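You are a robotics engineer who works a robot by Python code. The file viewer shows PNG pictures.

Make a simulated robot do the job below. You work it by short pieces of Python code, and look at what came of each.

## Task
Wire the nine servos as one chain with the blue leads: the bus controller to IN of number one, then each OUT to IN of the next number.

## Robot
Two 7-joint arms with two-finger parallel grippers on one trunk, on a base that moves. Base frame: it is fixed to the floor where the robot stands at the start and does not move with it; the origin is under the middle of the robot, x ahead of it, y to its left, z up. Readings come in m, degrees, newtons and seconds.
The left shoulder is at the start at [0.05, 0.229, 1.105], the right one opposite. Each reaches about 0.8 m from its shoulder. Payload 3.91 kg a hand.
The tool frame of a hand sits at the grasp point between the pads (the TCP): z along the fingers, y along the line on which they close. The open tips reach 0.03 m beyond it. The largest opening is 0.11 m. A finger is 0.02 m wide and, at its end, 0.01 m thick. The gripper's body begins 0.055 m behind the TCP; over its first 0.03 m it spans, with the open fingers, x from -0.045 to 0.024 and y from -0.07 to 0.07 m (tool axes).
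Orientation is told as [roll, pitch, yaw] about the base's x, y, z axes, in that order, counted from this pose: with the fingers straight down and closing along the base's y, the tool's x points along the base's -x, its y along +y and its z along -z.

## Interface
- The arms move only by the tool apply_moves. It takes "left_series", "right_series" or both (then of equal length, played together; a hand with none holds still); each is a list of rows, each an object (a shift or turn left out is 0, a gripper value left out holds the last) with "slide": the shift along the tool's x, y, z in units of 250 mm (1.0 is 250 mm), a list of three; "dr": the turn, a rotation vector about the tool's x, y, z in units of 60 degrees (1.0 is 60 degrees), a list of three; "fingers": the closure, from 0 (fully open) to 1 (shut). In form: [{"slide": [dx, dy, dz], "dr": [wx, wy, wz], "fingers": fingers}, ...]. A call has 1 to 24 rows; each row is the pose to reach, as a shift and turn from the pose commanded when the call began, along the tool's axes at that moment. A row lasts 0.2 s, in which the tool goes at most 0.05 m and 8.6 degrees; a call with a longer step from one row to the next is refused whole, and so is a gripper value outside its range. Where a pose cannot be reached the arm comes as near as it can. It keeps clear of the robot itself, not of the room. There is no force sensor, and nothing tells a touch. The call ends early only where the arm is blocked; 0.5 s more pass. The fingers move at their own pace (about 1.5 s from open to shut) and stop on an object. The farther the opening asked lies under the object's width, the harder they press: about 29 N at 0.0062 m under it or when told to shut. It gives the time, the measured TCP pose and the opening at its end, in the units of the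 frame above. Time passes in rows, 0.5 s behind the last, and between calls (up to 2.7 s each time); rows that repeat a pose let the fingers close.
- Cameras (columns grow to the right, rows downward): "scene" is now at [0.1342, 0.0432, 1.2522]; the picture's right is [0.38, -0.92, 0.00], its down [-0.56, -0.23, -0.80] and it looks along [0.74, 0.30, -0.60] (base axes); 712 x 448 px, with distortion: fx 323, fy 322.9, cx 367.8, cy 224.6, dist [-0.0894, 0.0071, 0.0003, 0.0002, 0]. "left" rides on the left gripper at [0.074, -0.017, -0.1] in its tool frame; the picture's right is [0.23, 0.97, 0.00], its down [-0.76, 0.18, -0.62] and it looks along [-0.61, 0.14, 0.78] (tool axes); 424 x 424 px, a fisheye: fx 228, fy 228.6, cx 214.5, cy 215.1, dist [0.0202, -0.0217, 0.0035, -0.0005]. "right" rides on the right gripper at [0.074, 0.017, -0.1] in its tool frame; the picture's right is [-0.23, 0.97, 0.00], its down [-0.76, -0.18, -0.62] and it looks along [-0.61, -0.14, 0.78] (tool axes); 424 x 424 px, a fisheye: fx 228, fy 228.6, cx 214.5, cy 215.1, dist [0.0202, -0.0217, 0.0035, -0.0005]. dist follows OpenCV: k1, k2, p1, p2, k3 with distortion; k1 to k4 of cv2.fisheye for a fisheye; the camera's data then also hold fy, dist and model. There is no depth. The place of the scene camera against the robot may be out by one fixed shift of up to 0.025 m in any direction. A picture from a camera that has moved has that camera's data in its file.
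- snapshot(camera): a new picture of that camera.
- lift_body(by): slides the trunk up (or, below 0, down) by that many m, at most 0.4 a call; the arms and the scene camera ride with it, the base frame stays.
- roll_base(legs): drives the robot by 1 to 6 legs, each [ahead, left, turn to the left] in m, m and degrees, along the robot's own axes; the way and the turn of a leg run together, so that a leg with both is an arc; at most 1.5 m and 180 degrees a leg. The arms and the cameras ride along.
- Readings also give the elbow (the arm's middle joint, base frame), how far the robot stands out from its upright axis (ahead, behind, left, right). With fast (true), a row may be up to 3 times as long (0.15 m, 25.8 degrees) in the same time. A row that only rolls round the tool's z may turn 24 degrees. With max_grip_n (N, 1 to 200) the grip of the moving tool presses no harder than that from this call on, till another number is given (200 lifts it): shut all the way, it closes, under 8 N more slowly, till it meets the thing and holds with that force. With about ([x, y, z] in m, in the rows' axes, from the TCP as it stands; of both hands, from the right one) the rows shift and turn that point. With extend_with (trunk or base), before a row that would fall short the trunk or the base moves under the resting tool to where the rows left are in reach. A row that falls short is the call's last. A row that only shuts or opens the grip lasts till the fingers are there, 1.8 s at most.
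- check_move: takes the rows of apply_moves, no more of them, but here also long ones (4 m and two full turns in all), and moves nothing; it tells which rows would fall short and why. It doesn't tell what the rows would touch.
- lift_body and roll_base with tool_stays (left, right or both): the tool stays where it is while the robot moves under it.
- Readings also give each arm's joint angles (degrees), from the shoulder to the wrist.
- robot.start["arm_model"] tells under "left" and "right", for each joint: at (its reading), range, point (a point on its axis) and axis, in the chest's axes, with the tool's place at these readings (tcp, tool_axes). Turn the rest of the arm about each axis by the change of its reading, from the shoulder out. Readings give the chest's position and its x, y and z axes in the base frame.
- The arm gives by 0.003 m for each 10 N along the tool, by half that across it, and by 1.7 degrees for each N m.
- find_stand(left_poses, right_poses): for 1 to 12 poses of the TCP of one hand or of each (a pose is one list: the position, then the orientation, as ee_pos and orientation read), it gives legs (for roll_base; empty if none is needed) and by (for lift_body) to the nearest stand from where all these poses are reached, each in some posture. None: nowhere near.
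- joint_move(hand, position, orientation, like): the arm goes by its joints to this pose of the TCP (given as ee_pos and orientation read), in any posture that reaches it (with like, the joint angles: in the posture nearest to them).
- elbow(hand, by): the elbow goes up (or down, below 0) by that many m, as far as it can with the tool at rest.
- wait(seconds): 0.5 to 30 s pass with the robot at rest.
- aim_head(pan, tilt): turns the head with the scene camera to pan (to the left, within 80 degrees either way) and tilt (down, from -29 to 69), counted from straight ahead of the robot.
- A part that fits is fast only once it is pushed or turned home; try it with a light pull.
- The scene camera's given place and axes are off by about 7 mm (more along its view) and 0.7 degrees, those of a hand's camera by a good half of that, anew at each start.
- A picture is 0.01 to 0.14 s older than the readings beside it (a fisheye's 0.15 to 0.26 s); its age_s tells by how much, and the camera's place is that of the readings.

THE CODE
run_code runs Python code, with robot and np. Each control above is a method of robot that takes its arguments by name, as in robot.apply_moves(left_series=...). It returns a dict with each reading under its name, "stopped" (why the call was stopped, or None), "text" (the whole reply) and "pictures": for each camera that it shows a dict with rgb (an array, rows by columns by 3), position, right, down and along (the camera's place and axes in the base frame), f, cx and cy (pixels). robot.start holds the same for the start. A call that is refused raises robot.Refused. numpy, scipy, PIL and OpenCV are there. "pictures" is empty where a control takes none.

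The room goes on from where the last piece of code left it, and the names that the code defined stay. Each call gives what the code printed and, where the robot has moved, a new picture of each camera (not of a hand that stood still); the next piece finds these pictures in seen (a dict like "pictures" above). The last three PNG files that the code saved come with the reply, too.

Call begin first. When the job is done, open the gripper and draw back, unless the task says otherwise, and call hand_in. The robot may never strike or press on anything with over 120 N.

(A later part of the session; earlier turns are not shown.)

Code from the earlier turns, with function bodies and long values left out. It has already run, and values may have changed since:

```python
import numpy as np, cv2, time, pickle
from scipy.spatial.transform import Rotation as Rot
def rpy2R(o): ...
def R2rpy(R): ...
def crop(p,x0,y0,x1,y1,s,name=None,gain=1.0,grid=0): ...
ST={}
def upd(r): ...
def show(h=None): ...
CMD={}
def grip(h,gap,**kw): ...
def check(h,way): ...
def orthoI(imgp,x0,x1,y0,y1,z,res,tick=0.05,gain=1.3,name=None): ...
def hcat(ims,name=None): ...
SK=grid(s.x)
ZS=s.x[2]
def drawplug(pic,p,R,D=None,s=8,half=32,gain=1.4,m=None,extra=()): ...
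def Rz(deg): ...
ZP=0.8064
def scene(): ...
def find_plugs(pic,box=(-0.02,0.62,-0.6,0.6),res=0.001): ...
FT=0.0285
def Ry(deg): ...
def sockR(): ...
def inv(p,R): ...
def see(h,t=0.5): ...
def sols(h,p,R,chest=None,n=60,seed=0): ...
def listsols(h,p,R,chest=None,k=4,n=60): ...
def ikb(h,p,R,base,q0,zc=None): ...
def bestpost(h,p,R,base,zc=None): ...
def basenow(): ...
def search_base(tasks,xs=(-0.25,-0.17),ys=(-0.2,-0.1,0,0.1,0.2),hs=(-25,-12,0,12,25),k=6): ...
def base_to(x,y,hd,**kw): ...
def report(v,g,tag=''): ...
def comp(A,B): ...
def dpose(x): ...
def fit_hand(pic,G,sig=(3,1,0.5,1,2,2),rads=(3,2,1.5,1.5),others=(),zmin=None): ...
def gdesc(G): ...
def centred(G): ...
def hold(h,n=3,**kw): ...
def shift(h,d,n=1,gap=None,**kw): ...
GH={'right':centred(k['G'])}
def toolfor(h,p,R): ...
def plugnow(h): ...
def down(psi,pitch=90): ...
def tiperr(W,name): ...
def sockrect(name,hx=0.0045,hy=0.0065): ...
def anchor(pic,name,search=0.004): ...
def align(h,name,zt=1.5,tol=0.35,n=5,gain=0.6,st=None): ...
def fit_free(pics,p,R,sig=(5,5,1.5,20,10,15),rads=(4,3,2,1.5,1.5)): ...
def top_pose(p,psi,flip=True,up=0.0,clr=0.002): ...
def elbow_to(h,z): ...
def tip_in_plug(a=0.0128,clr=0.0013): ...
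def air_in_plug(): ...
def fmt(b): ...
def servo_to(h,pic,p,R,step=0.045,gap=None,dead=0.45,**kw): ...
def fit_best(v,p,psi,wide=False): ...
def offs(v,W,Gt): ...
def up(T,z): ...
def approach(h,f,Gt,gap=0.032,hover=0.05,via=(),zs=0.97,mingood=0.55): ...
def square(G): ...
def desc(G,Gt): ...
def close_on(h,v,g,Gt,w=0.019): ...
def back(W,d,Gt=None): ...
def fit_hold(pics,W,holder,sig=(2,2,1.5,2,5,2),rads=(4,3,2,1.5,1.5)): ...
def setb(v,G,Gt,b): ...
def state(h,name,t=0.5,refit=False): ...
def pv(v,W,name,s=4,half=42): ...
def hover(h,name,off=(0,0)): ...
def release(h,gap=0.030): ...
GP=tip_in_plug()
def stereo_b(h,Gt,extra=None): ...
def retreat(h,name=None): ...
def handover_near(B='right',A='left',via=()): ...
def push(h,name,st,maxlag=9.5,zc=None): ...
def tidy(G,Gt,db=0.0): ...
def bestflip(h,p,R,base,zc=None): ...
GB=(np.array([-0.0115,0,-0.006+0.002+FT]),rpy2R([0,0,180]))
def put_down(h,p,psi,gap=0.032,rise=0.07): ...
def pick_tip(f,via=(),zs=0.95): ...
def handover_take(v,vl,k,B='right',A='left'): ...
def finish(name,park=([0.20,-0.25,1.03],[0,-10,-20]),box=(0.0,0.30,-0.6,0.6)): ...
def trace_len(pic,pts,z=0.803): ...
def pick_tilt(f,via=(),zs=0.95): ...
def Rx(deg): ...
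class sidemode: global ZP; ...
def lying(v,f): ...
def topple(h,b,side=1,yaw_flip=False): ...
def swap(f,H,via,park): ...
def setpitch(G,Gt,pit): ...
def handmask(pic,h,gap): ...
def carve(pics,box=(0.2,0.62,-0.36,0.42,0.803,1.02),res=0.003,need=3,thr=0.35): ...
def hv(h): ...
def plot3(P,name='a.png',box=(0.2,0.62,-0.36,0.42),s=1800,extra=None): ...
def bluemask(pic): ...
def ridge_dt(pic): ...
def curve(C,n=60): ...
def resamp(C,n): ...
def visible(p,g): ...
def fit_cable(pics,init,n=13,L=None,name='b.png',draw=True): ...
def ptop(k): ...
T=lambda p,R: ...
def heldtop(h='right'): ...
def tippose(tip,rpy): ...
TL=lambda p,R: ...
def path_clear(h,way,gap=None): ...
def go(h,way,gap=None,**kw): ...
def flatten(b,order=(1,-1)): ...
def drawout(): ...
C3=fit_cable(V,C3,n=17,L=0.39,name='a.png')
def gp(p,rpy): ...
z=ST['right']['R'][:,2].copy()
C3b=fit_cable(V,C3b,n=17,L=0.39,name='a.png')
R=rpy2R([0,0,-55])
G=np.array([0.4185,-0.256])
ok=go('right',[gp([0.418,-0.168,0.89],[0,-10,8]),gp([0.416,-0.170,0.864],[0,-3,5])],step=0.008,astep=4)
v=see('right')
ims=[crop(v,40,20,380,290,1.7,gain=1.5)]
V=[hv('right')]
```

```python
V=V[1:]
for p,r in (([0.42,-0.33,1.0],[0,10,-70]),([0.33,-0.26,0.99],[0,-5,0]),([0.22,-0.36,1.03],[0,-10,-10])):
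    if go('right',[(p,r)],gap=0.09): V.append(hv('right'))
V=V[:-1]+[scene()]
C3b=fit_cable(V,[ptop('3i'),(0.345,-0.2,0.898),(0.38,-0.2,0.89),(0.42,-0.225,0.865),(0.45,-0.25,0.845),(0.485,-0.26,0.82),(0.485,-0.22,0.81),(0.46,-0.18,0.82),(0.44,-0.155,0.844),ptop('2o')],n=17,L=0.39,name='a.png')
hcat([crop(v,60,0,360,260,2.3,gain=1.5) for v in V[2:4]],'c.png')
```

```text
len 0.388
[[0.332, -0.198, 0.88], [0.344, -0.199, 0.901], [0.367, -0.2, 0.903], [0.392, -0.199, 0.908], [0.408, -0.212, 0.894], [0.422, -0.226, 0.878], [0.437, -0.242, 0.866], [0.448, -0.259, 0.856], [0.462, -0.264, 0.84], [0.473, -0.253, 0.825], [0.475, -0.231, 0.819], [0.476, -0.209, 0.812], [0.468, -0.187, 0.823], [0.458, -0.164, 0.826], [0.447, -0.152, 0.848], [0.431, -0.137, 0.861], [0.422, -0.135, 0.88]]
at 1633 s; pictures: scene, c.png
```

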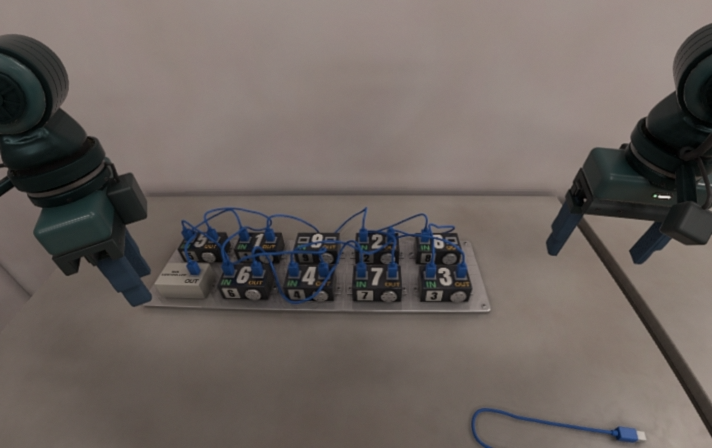

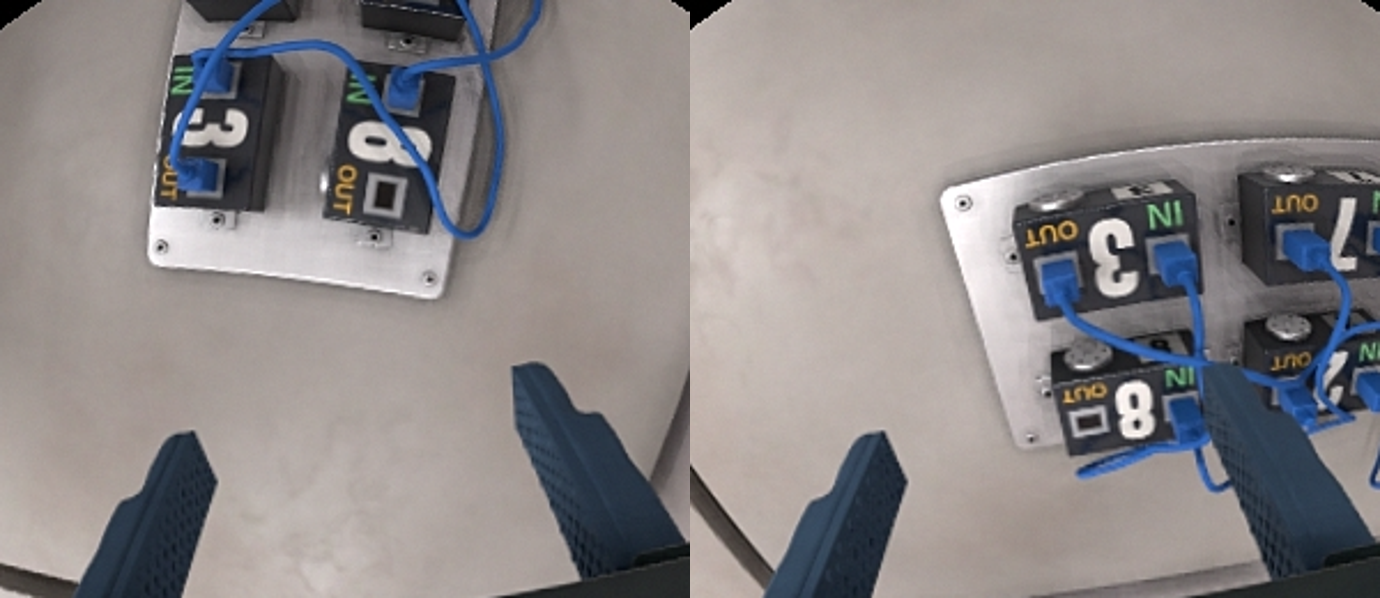

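```python
base_to(-0.25,-0.05,0); upd(robot.lift_body(by=float(1.13-ST['chest'][2]))); CMD.clear()
s=scene(); F=find_plugs(s,box=(0.0,0.2,-0.56,-0.2))
for f in F: print(f['p'],round(f['psi'],1),round(f['good'],2))
f=max(F,key=lambda f:f['p'][0]); Tp=comp((f['p'],Rz(f['psi'])),GB); print(R2rpy(Tp[1]))
way=[([0.14,-0.38,1.0],[0,0,-110]),([0.10,-0.42,0.98],[0,0,-200]),(np.r_[Tp[0][:2],0.95],Tp[1]),up(Tp,0.0)]
print(check('right',way)); show()
```

```text
base [-0.2498 -0.0492  0.5506] 1.1377
[ 0.0815 -0.4422  0.8064] 257.2 0.76
[ 0.0406 -0.4327  0.8064] 257.7 0.7
[ 0.     0.    77.158]
right hand would fall short: row 2, 3, 4 (row 2: joint 7 at its end (1 is at the shoulder); short by 0.028 m and 127.0 degrees; another posture of the arm reaches the last pose; with extend_with the robot looks for a place from which the rows are in reach)
left p [0.0995 0.203  1.0239] rpy [  0.1  -0.2 -60.3] gap 0.0315 q [  88.6   63.9  -70.8  126.   100.1 -104.5    2.4] elb [-0.05  0.45  1.14]
right p [ 0.1421 -0.3095  1.023 ] rpy [-0.1 -9.7 -9.9] gap 0.0897 q [ 128.3   63.5 -117.3  124.8  -81.3   83.7 -112.1] elb [-0.07 -0.55  1.22]
at 1635 s; pictures: scene, right, left
```

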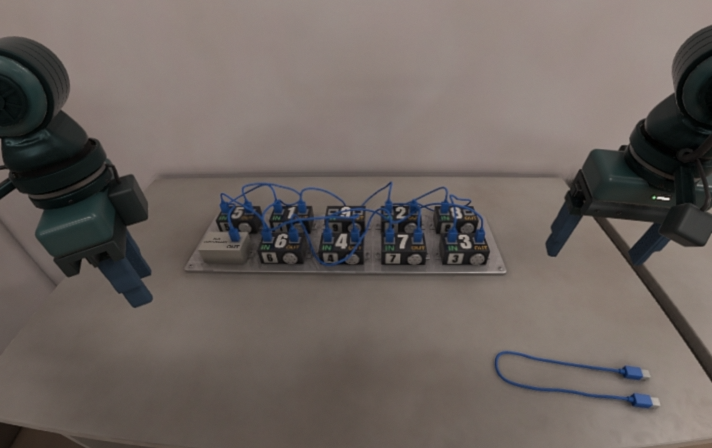

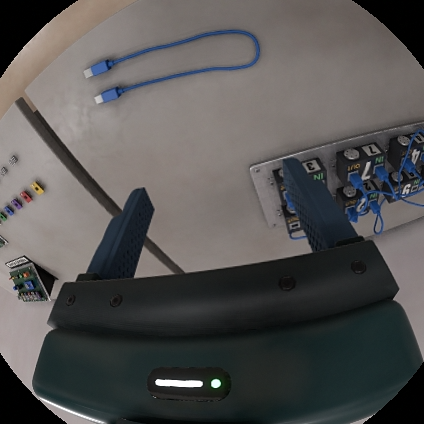

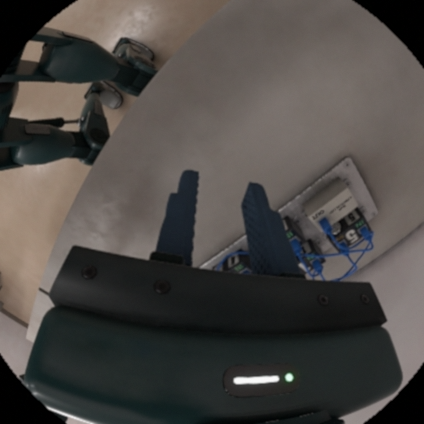

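```python
r=approach('right',f,GB,gap=0.030,via=way[:2],zs=0.95)
if r:
    v,g=r; I1=drawplug(v,g['p'],g['R'],half=40,s=6); v,k=close_on('right',v,g,GB); hcat([I1,drawplug(v,*k['W'],half=40,s=6,m=k['m'])],'a.png')
show()
```

```text
hover 0 [ 0.0804 -0.4416  0.8064] 256.5 0.73
 at 0.014 0 [ 0.0803 -0.4417  0.8064] 256.3 0.77 [-0.2 -0.1 14.8 -0.1 -0.1  0.5]
 at 0.0 0 [ 0.0806 -0.4413  0.8064] 256.4 0.74 [ 0.9 -0.1  1.2 -0.  -0.1 -0.1]
 again 0.79 [-0.4  0.7  0.  -0.1 -0.1  0.3]
closed gap 0.0139 in hand [ 0.34 -0.19 -0.05  0.24  0.94 -0.08] 0.75
left p [0.0996 0.2031 1.0238] rpy [  0.1  -0.2 -60.3] gap 0.0315 q [  88.4   64.   -70.9  126.    99.9 -104.4    2.4] elb [-0.05  0.45  1.13]
right p [ 0.0848 -0.4294  0.8304] rpy [ 0.   0.1 76.3] gap 0.0139 q [ 100.4   85.1 -123.6  120.3 -101.4   69.7  141.3] elb [-0.15 -0.58  1.13]
at 1651 s; pictures: scene, right, a.png
```

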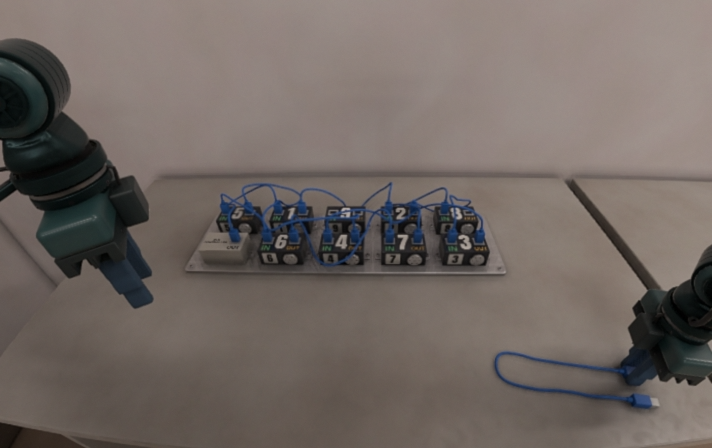

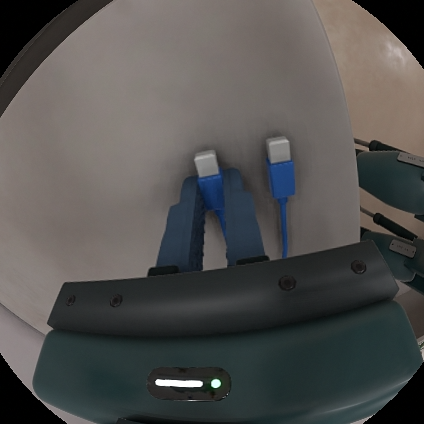

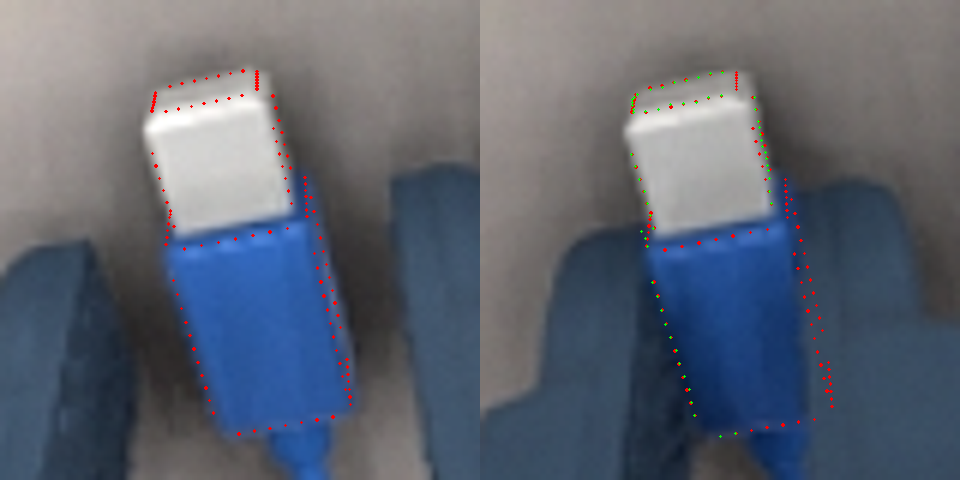

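```python
z=0.83
ok=go('right',[T([0.08,-0.442,z],Rz(256)),T([0.15,-0.42,z],Rz(290)),T([0.205,-0.33,z],Rz(335)),T([0.21,-0.22,z],Rz(20)),T([0.18,-0.12,z],Rz(60)),T([0.13,-0.04,z],Rz(85))],step=0.025)
if ok: put_down('right',[0.13,-0.04],85)
go('right',[([0.15,-0.25,0.98],[0,0,-110])]); s=scene(); F=find_plugs(s,box=(0.0,0.28,-0.56,0.1))
for f in F: print(f['p'],round(f['psi'],1),round(f['good'],2))
orthoI(s,-0.02,0.35,-0.55,0.1,ZP,0.0007,name='a.png'); show()
```

```text
[ 0.1329 -0.0399  0.8064] 79.2 0.89
[ 0.0422 -0.4321  0.8064] 267.2 0.71
left p [0.0997 0.2033 1.0236] rpy [  0.1  -0.2 -60.3] gap 0.0315 q [  90.8   64.   -72.6  125.7  101.  -104.2    2.3] elb [-0.05  0.45  1.13]
right p [ 0.1504 -0.2473  0.9777] rpy [  -0.3    0.  -110.2] gap 0.0319 q [ 111.4   51.5 -107.5  117.1  -78.2   83.7   -6.4] elb [ 0.   -0.51  1.2 ]
at 1664 s; pictures: scene, right, a.png
```

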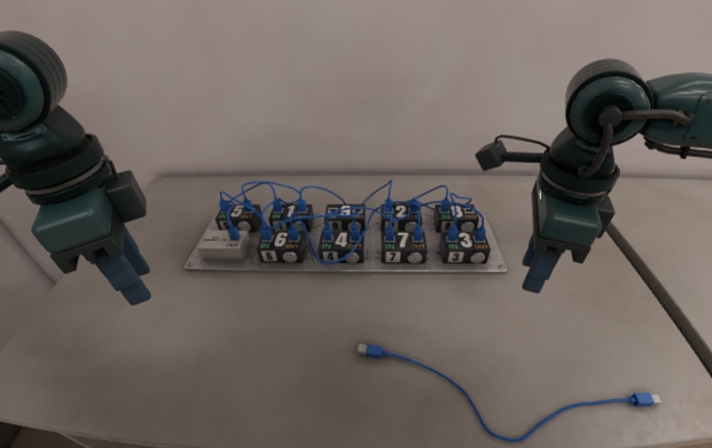

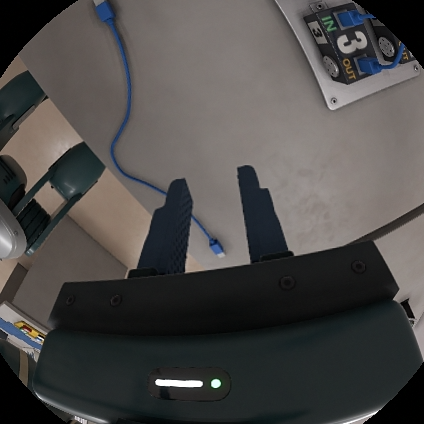

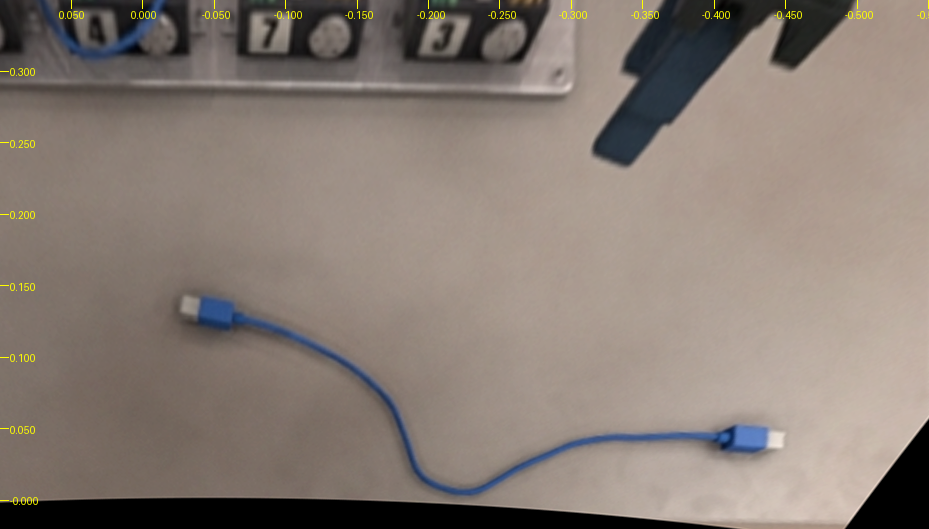

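```python
f=min(F,key=lambda f:f['p'][1])
r=approach('right',f,GB,gap=0.030,via=[([0.10,-0.40,0.98],[0,0,-200])],zs=0.95)
if r:
    v,g=r; v,k=close_on('right',v,g,GB)
    if 0.0128<ST['right']['gap']<0.0148:
        ok=go('right',[T([0.043,-0.432,z],Rz(267)),T([0.13,-0.42,z],Rz(300)),T([0.20,-0.34,z],Rz(340)),T([0.22,-0.24,z],Rz(25)),T([0.195,-0.14,z],Rz(80))],step=0.025)
        if ok: put_down('right',[0.195,-0.14],80)
        go('right',[([0.17,-0.32,1.0],[0,0,-90])]); s=scene(); F=find_plugs(s,box=(0.0,0.28,-0.56,0.1))
        for f in F: print(f['p'],round(f['psi'],1),round(f['good'],2))
        orthoI(s,-0.02,0.35,-0.55,0.1,ZP,0.0007,name='a.png')
show()
```

```text
hover 0 [ 0.041  -0.4309  0.8064] 264.7 0.87
 at 0.014 0 [ 0.0409 -0.4316  0.8064] 264.2 0.77 [-0.5 -0.  13.7  0.2  0.2  0.5]
 at 0.0 0 [ 0.0408 -0.4315  0.8064] 264.6 0.7 [-0.2 -0.8 -0.3 -0.1 -0.1 -0.3]
closed gap 0.0139 in hand [-0.19 -0.15  0.28  0.33  0.68  0.06] 0.73
[ 0.2068 -0.1384  0.8064] 49.7 0.78
[ 0.1346 -0.0448  0.8064] 68.3 0.83
left p [0.0997 0.2033 1.0236] rpy [  0.1  -0.2 -60.3] gap 0.0315 q [  90.1   64.3  -73.   126.1  100.2 -103.5    2.2] elb [-0.05  0.45  1.14]
right p [ 0.1691 -0.3203  0.9987] rpy [  0.3   0.  -90.3] gap 0.0316 q [106.5  61.8 -99.2 112.7 -81.1  91.7 -38.8] elb [-0.04 -0.54  1.18]
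at 1687 s; pictures: scene, right, a.png
```

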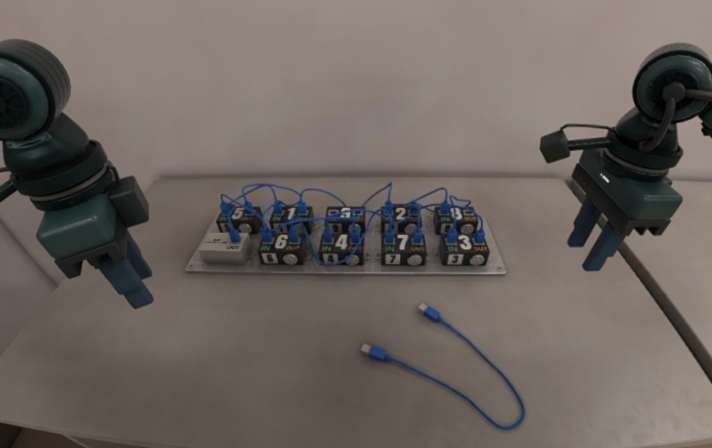

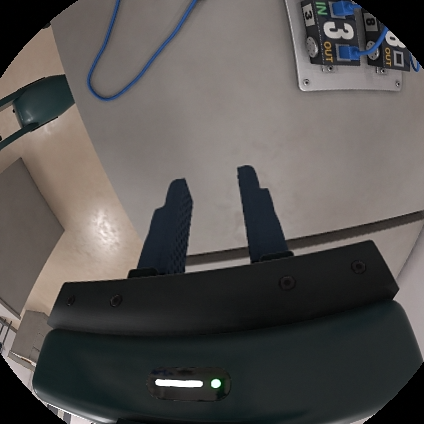

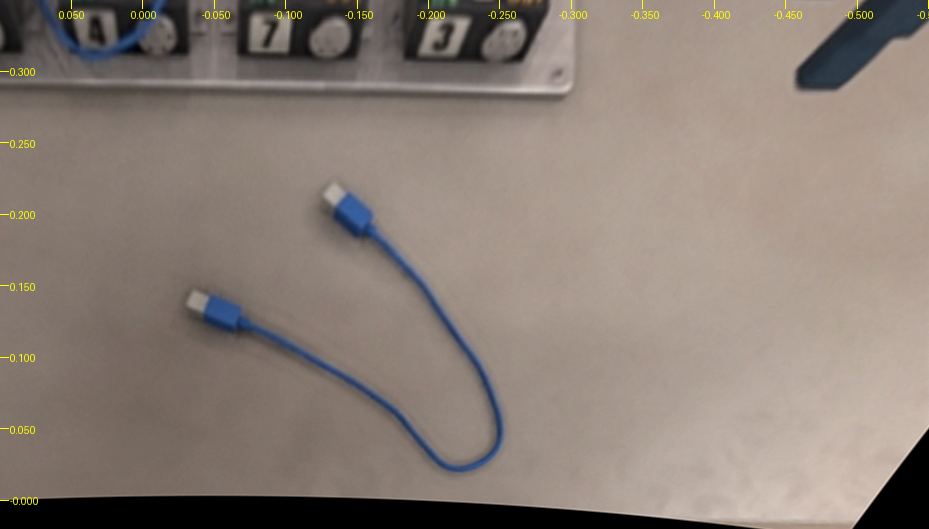

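```python
go('right',[([0.17,-0.33,1.02],[0,-10,-20])])
base_to(-0.22,-0.09,0)
s=scene(); F=find_plugs(s,box=(0.0,0.28,-0.3,0.1)); f=min(F,key=lambda f:f['p'][1]); print(f['p'],f['psi'],ST['chest'][2])
print(swap(f,[([0.20,-0.13,0.87],down(85,12)),([0.20,-0.12,0.90],down(122,25))],([([0.18,-0.02,1.02],[0,0,-100])]),([0.12,0.14,1.03],[0,0,-80])))
show()
```

```text
base [-0.2198 -0.0896  0.5506] 1.1296
[ 0.2067 -0.1384  0.8064] 49.40346070645955 1.1296
posture (29, [76, 6, -93, 83, 77, -84, -54])
hover 5 [ 0.206  -0.1383  0.8064] 49.4 0.62
 at 0.014 4 [ 0.2064 -0.1381  0.8064] 49.0 0.61 [-1.4  0.3 13.3 -0.2 -0.2  0.5]
 at 0.0 3 [ 0.2064 -0.1381  0.8064] 49.1 0.74 [ 0.1 -0.1  0.1 -0.2 -0.2 -0.1]
closed gap 0.0105 in hand [-1.16  0.08 -0.   -0.05 -0.67 -0.37] 0.59
 hand-over [ 1.53  0.01  0.    0.47  1.42 -0.24] 1.0 [-24.1  -1.8  43.   -0.8  -1.8   0.5]
 hand-over [ 1.74  0.09 -0.08  0.04  1.6   0.47] 1.0 [-9.1 -1.2 20.1  0.6  0.2 -0.6]
 hand-over [ 2.22  0.58 -0.84  2.57  0.19  1.18] 0.89 [-0.3  0.8 -0.1 -2.6  1.4 -1. ]
 hand-over [ 2.    0.17 -0.54  1.08  0.6   0.19] 0.92 [-0.7 -0.6 -0.7 -1.1  1.1 -0. ]
prior [ 0.86  0.    1.31  0.   -1.06  0.  ]
mono [ 0.24  0.07  1.1  -0.02 -1.28  0.11] 0.5
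with left [-0.39  0.08  1.93  0.09 -1.72  0.92] 0.47
set [-0.64 -0.11  2.19  0.02 -1.27  0.2 ] 0.4807692307692308
True
left p [0.1191 0.1374 1.0285] rpy [  0.4  -0.1 -79.8] gap 0.0314 q [  90.1   59.8  -70.8  127.9  101.9 -104.9  -10.8] elb [-0.    0.4   1.14]
right p [ 0.2141 -0.1392  0.9217] rpy [ -0.6  38.5 -58.4] gap 0.0141 q [ 88.   35.2 -97.7  91.3 -54.2  68.  -75.2] elb [ 0.1  -0.47  1.12]
at 1721 s; pictures: scene, right, left, a.png
```

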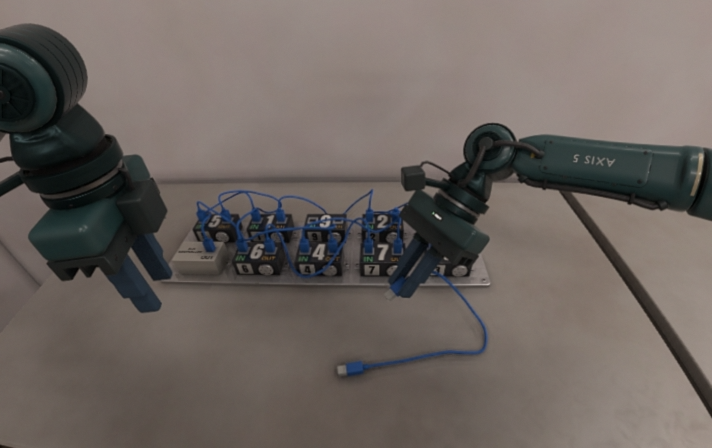

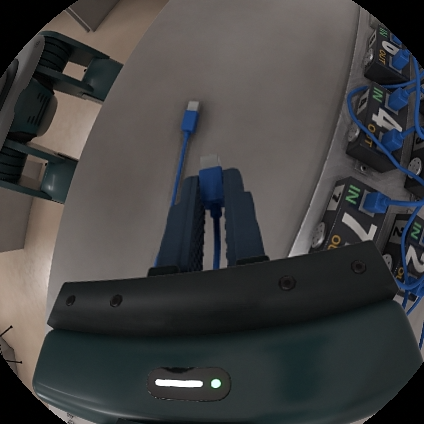

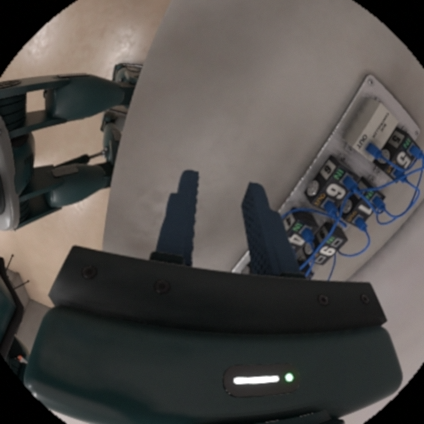

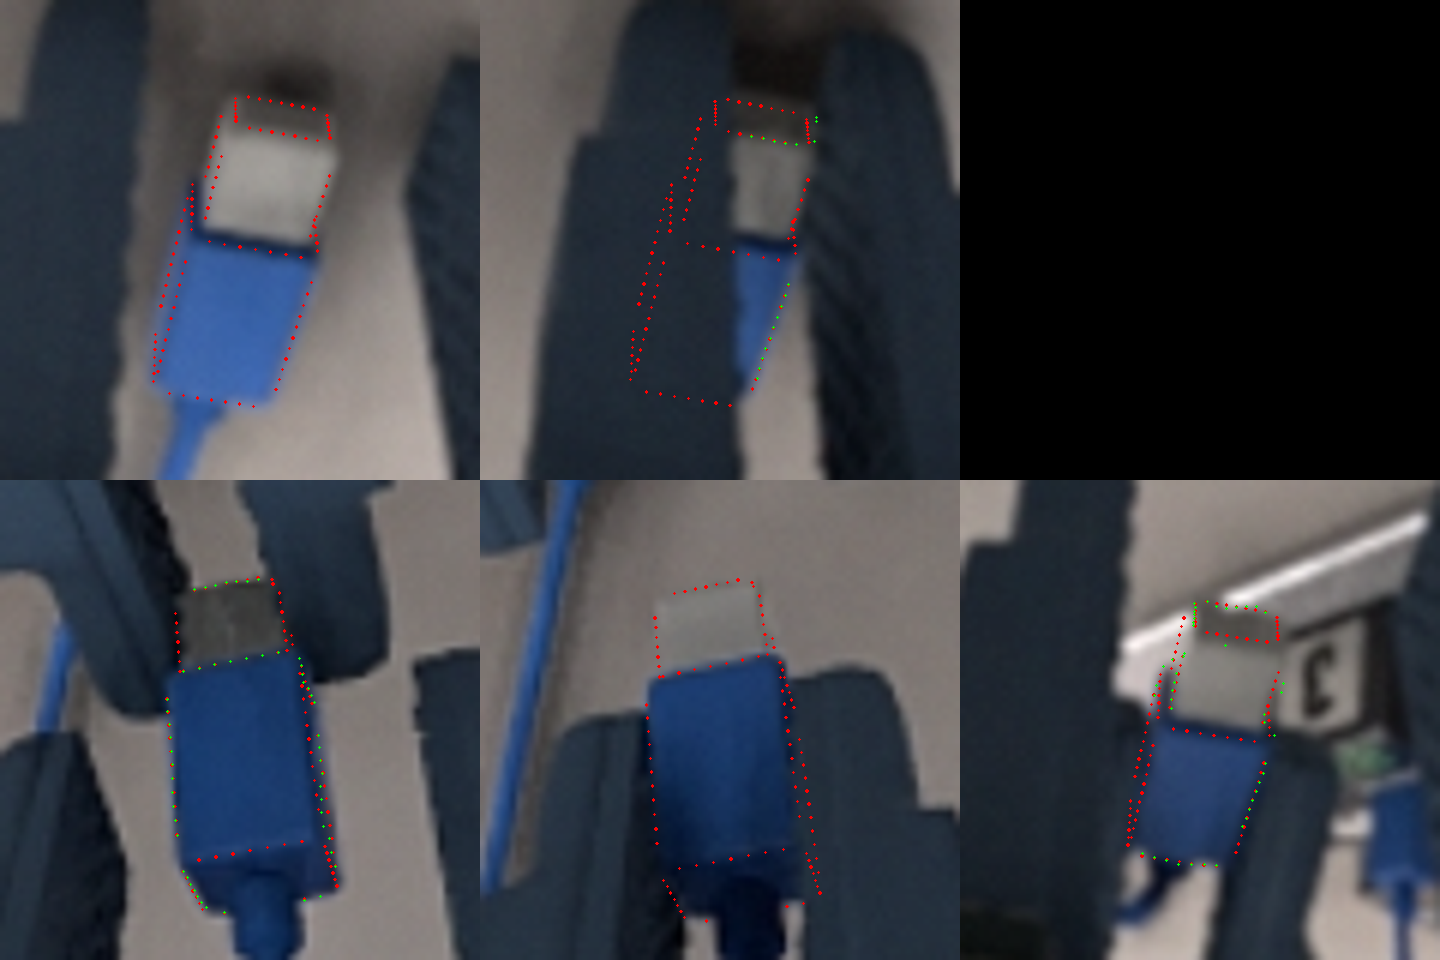

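```python
go('right',[T([0.21,-0.21,0.90],down(115,25))],step=0.02)
s=scene(); F=find_plugs(s,box=(0.03,0.2,-0.14,0.05)); f=F[0]; print(len(F),f['p'],f['psi'])
Tp=comp((f['p'],Rz(f['psi'])),GP); r=None
if go('left',[(np.r_[Tp[0][:2],0.98],Tp[1]),up(Tp,0.05)],gap=0.032):
    v=see('left'); a,b=lying(v,f)
    if a['good']>b['good']+0.1 and a['good']>0.55: r=pick_tip(a,zs=0.885)
print(r is not None); show()
```

```text
1 [ 0.141  -0.0772  0.8064] 96.67036095972998
flat [ 0.1422 -0.0825  0.8064] 95.6 0.59 | side [ 0.1427 -0.0766  0.8077] 94.3 0.38
posture (37, [86, 17, -107, 107, 81, -74, 7])
hover 2 [ 0.1422 -0.0826  0.8064] 95.6 0.67
 at 0.014 0 [ 0.1424 -0.0841  0.8064] 95.4 0.66 [ 2.5 -0.1 14.9 -0.   0.   0.1]
 at 0.0 0 [ 0.1418 -0.0838  0.8064] 95.6 0.62 [-1.2  1.   0.   0.1  0.  -0.2]
 again 0.61 [-0.8  0.3  0.2  0.1  0.1  0.2]
closed gap 0.0107 in hand [-0.51 -0.14 -0.08  0.01 -0.58 -0.04] 0.55
True
left p [ 0.1409 -0.0712  0.8301] rpy [ -0.1   0.  -84.4] gap 0.0107 q [ 74.5  19.2 -94.3 107.1  73.2 -85.4   4. ] elb [0.11 0.23 1.05]
right p [ 0.2207 -0.2344  0.922 ] rpy [  0.1  38.8 -64.9] gap 0.0141 q [ 87.5  49.8 -97.5  94.3 -53.6  70.2 -80. ] elb [ 0.05 -0.53  1.12]
at 1734 s; pictures: scene, right, left, c.png, a.png
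```

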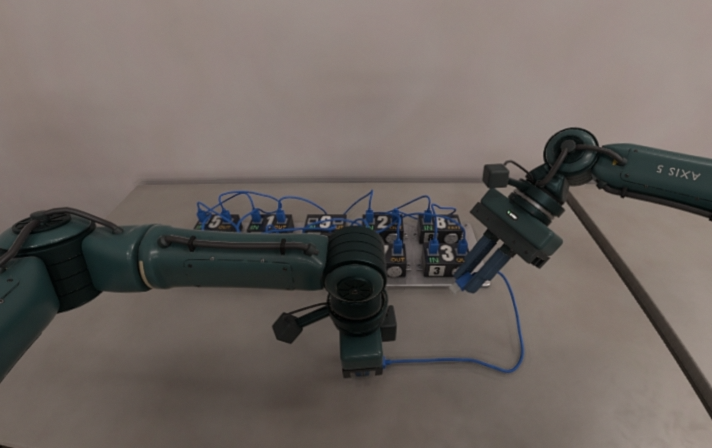

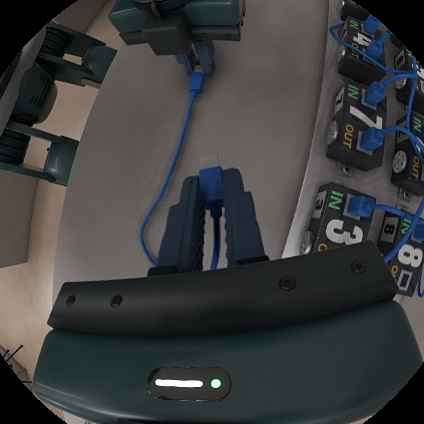

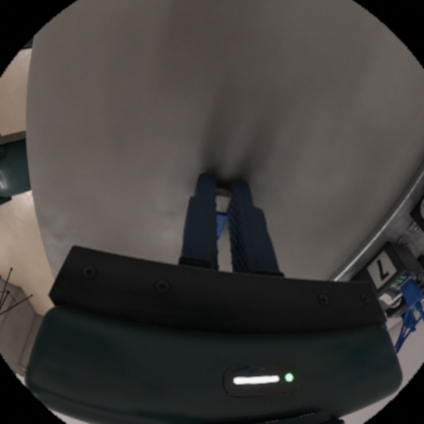

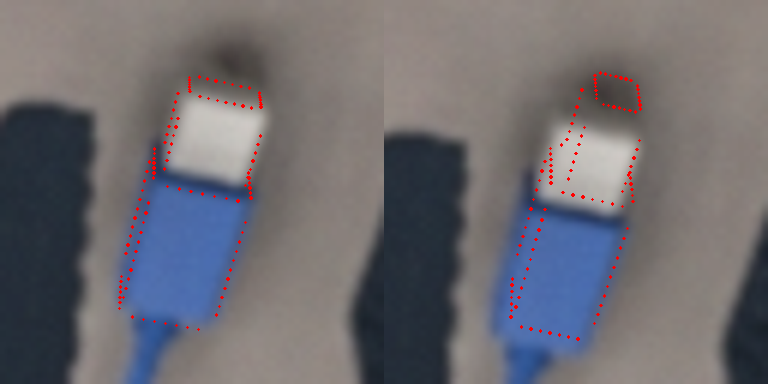

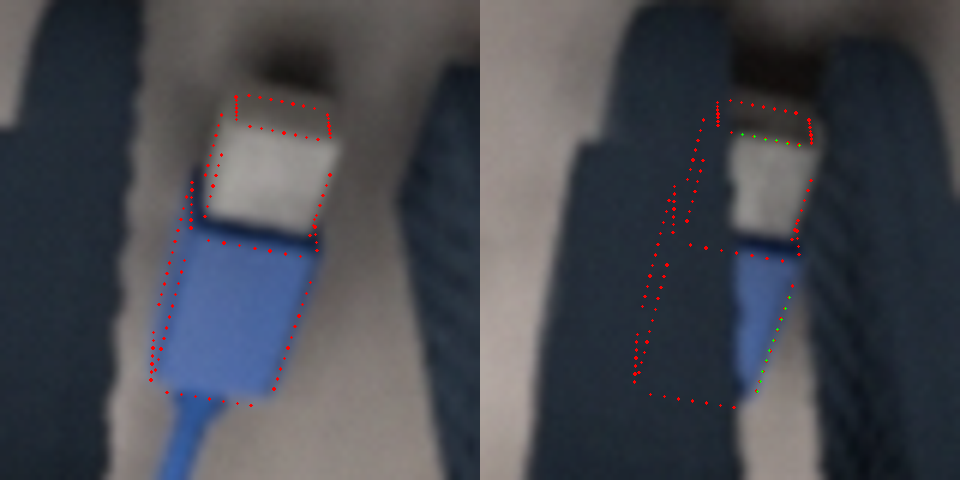

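```python
go('left',[TL([0.14,-0.075,0.85],down(96,0)),TL([0.13,-0.075,0.87],down(130,10))],step=0.015)
vl=see('left'); vr=see('right'); s=scene(); W=comp((vl['Tp'],vl['TR']),GH['left']); print(vl['loc'],vr['loc'],Rot.from_matrix(W[1]).as_euler('ZYX',degrees=True))
for dp in (-10,0,10):
    k=fit_free([vl,vr],W[0],W[1]@Ry(dp),sig=(3,3,3,3,15,3)); print(dp,(k['p']-W[0])*1000,k['ypr'],round(k['good'],2))
hcat([drawplug(vl,*W,s=7),drawplug(vr,*W,s=7),drawplug(s,*W,s=9,half=25)],'a.png')
```

```text
0 9 [130.1074   9.823    0.0325]
-10 [-1.6007  3.1889  0.0869] [130.   -3.8   0.5] 0.7
0 [-0.5885  1.9349  0.419 ] [129.3  10.7  -0.1] 0.95
10 [-0.5818  1.9273  0.4188] [129.2  10.8  -0.1] 0.95
at 1737 s; pictures: scene, left, a.png
```

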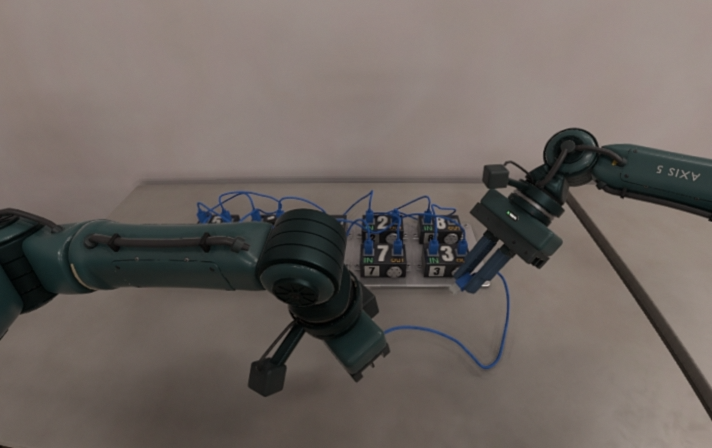

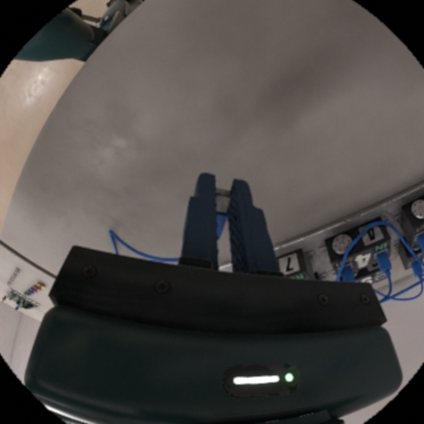

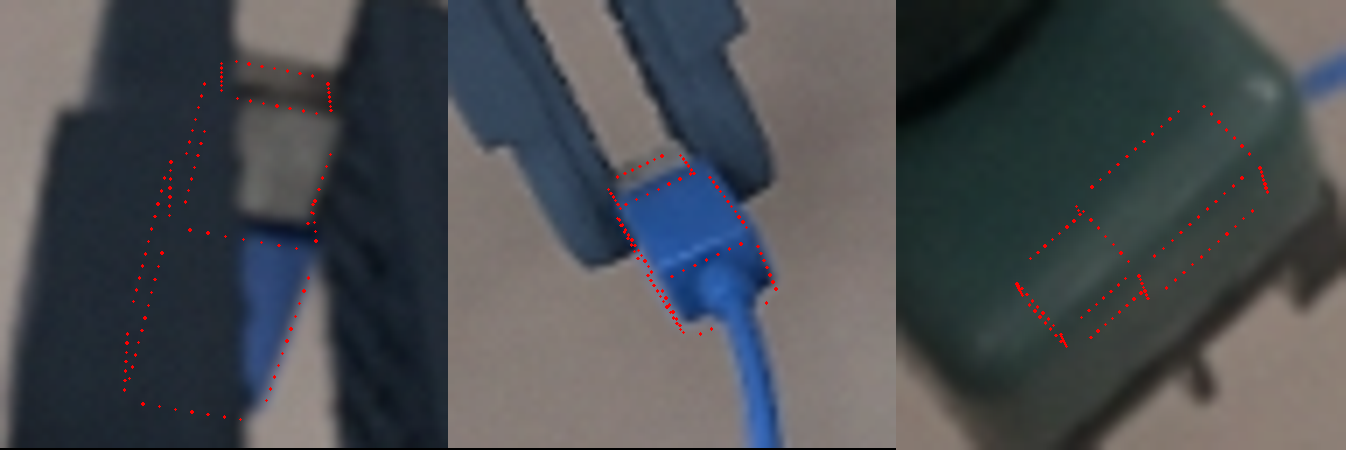

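```python
ok=go('left',[TL([0.13,-0.04,0.94],down(122,20))],step=0.03)
ok=ok and go('right',[T([0.20,-0.22,0.95],down(140,65)),T([0.21,-0.22,0.97],down(179,90))],step=0.03)
if ok:
    base_to(-0.19,0.09,0)
    ok=go('left',[TL([0.18,0.19,0.95],down(122,20))],step=0.03) and go('right',[T([0.33,0.0,0.98],down(179,90)),T([0.42,0.03,0.96],down(179,90))],step=0.025)
v=hv('right'); s=scene(); show(); print(ST['chest'][2]); hcat([crop(v,0,0,424,290,2,gain=1.4),crop(s,260,130,580,360,2.6,gain=1.4)],'a.png')
```

```text
base [-0.1892  0.0907  0.5506] 1.1315
left p [0.171  0.2073 0.9679] rpy [ -0.  -20.4 -57.9] gap 0.0107 q [ 78.5  51.3 -74.1 132.3  81.9 -81.   21.4] elb [0.06 0.55 1.1 ]
right p [0.4128 0.0287 0.9921] rpy [  0.4 -26.4  -1.2] gap 0.0141 q [ 101.8   18.4 -102.2   78.8 -101.1   71.6 -114.6] elb [ 0.16 -0.22  1.19]
1.1314
at 1748 s; pictures: scene, right, left, a.png
```

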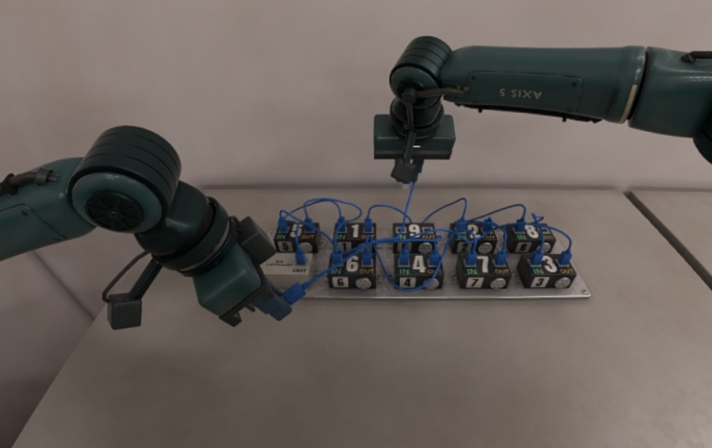

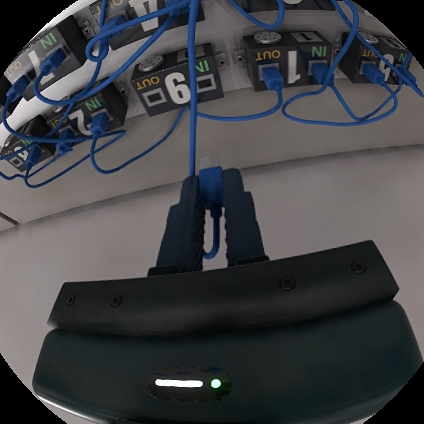

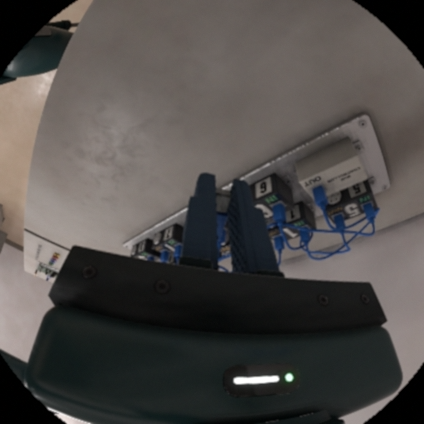

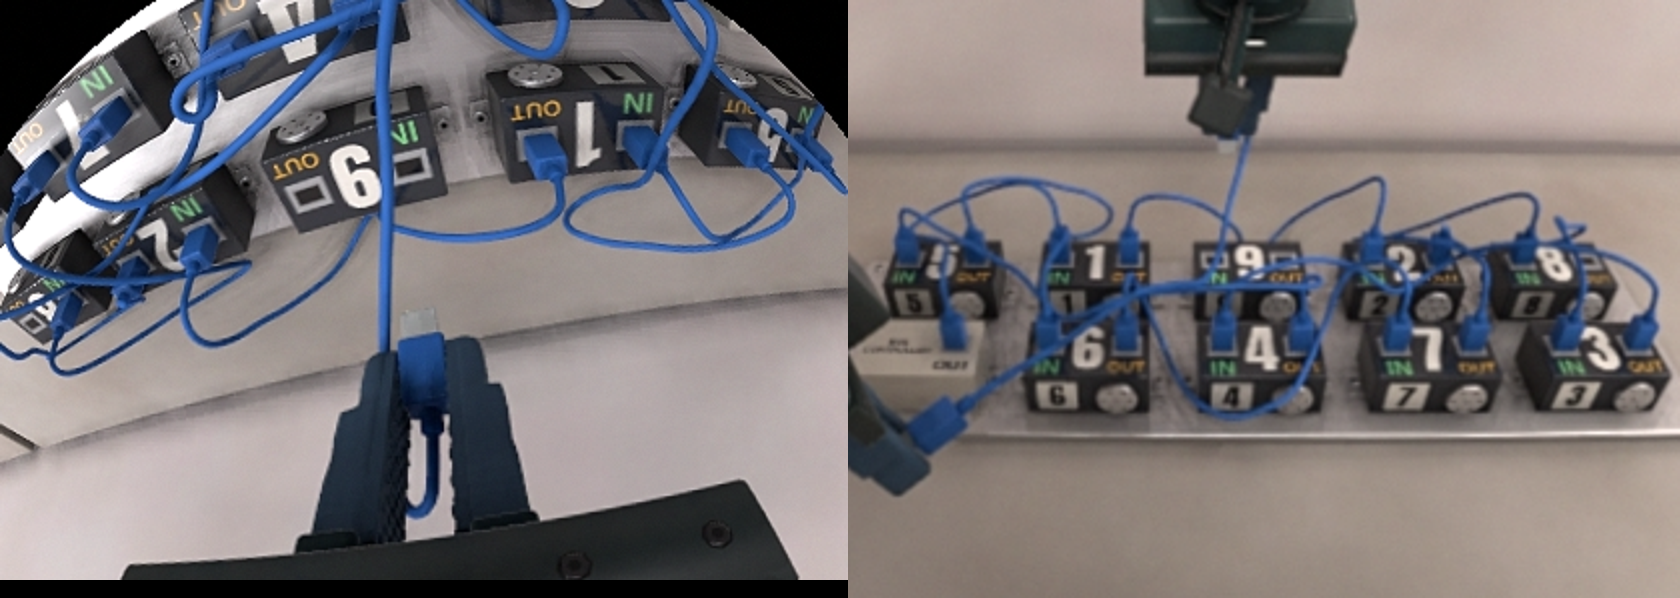

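```python
ok=go('right',[T([0.42,-0.025,0.945],down(179,90)),T([0.422,-0.02,0.89],down(179,90))],step=0.015); v=hv('right'); ims=[crop(v,60,20,380,290,2.2,gain=1.4)]
ok=ok and go('right',[T(SK['9i']+[-0.002,-0.012,0.035],sockR())],step=0.012); v=hv('right'); ims.append(crop(v,60,20,380,290,2.2,gain=1.4)); hcat(ims,'a.png'); print(ST['right']['gap'],ST['left']['gap'])
```

```text
0.0141 0.0107
at 1754 s; pictures: scene, right, a.png
```

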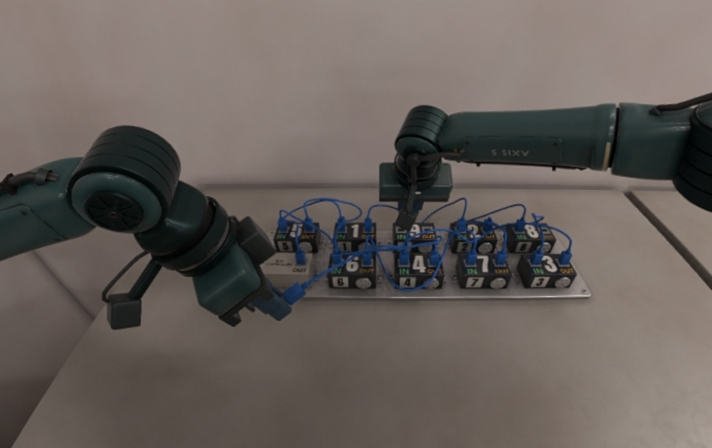

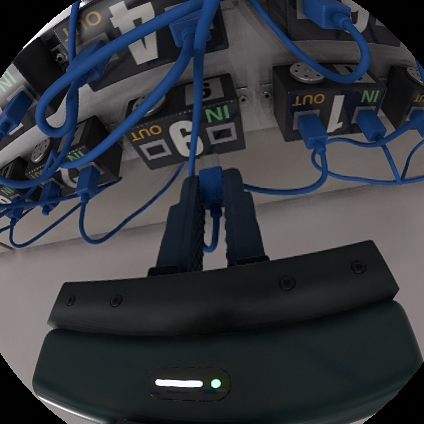

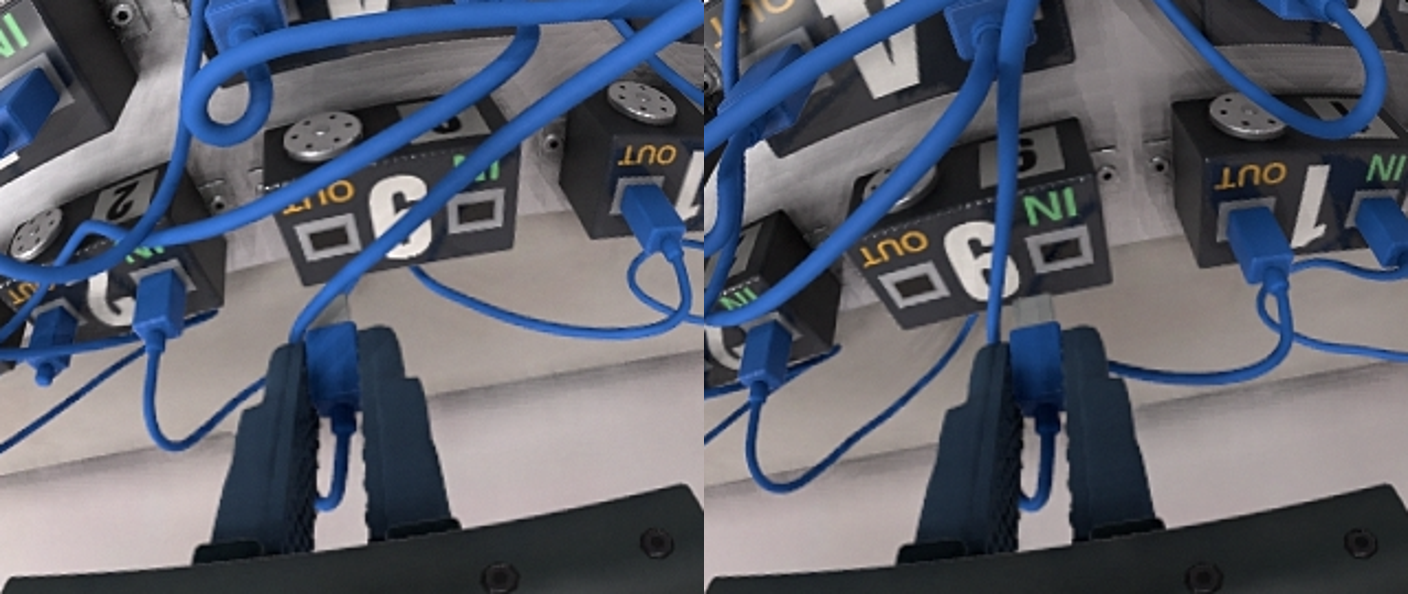

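```python
ok=go('right',[T([0.415,0.0,0.95],down(179,90)),T([0.40,-0.01,1.01],down(179,90))],step=0.02)
ok=ok and go('left',[TL([0.24,0.24,1.02],down(110,10)),TL([0.34,0.29,1.05],down(95,0)),TL([0.40,0.33,1.05],down(90,0))],step=0.02)
v=hv('right'); s=scene(); show(); hcat([crop(v,0,0,424,290,2,gain=1.4),crop(s,160,60,520,300,2.4,gain=1.4)],'a.png')
```

```text
left p [0.4009 0.3421 1.0753] rpy [  0.3  -0.3 -90.2] gap 0.0107 q [ 100.    29.1  -81.8   55.5   90.1 -105.3  -63.6] elb [0.13 0.46 1.19]
right p [ 0.3919 -0.0083  1.0437] rpy [  0.5 -26.6  -1. ] gap 0.0141 q [ 108.    26.  -100.9   86.4  -97.1   75.1 -116.6] elb [ 0.14 -0.26  1.22]
at 1761 s; pictures: scene, right, left, a.png
```

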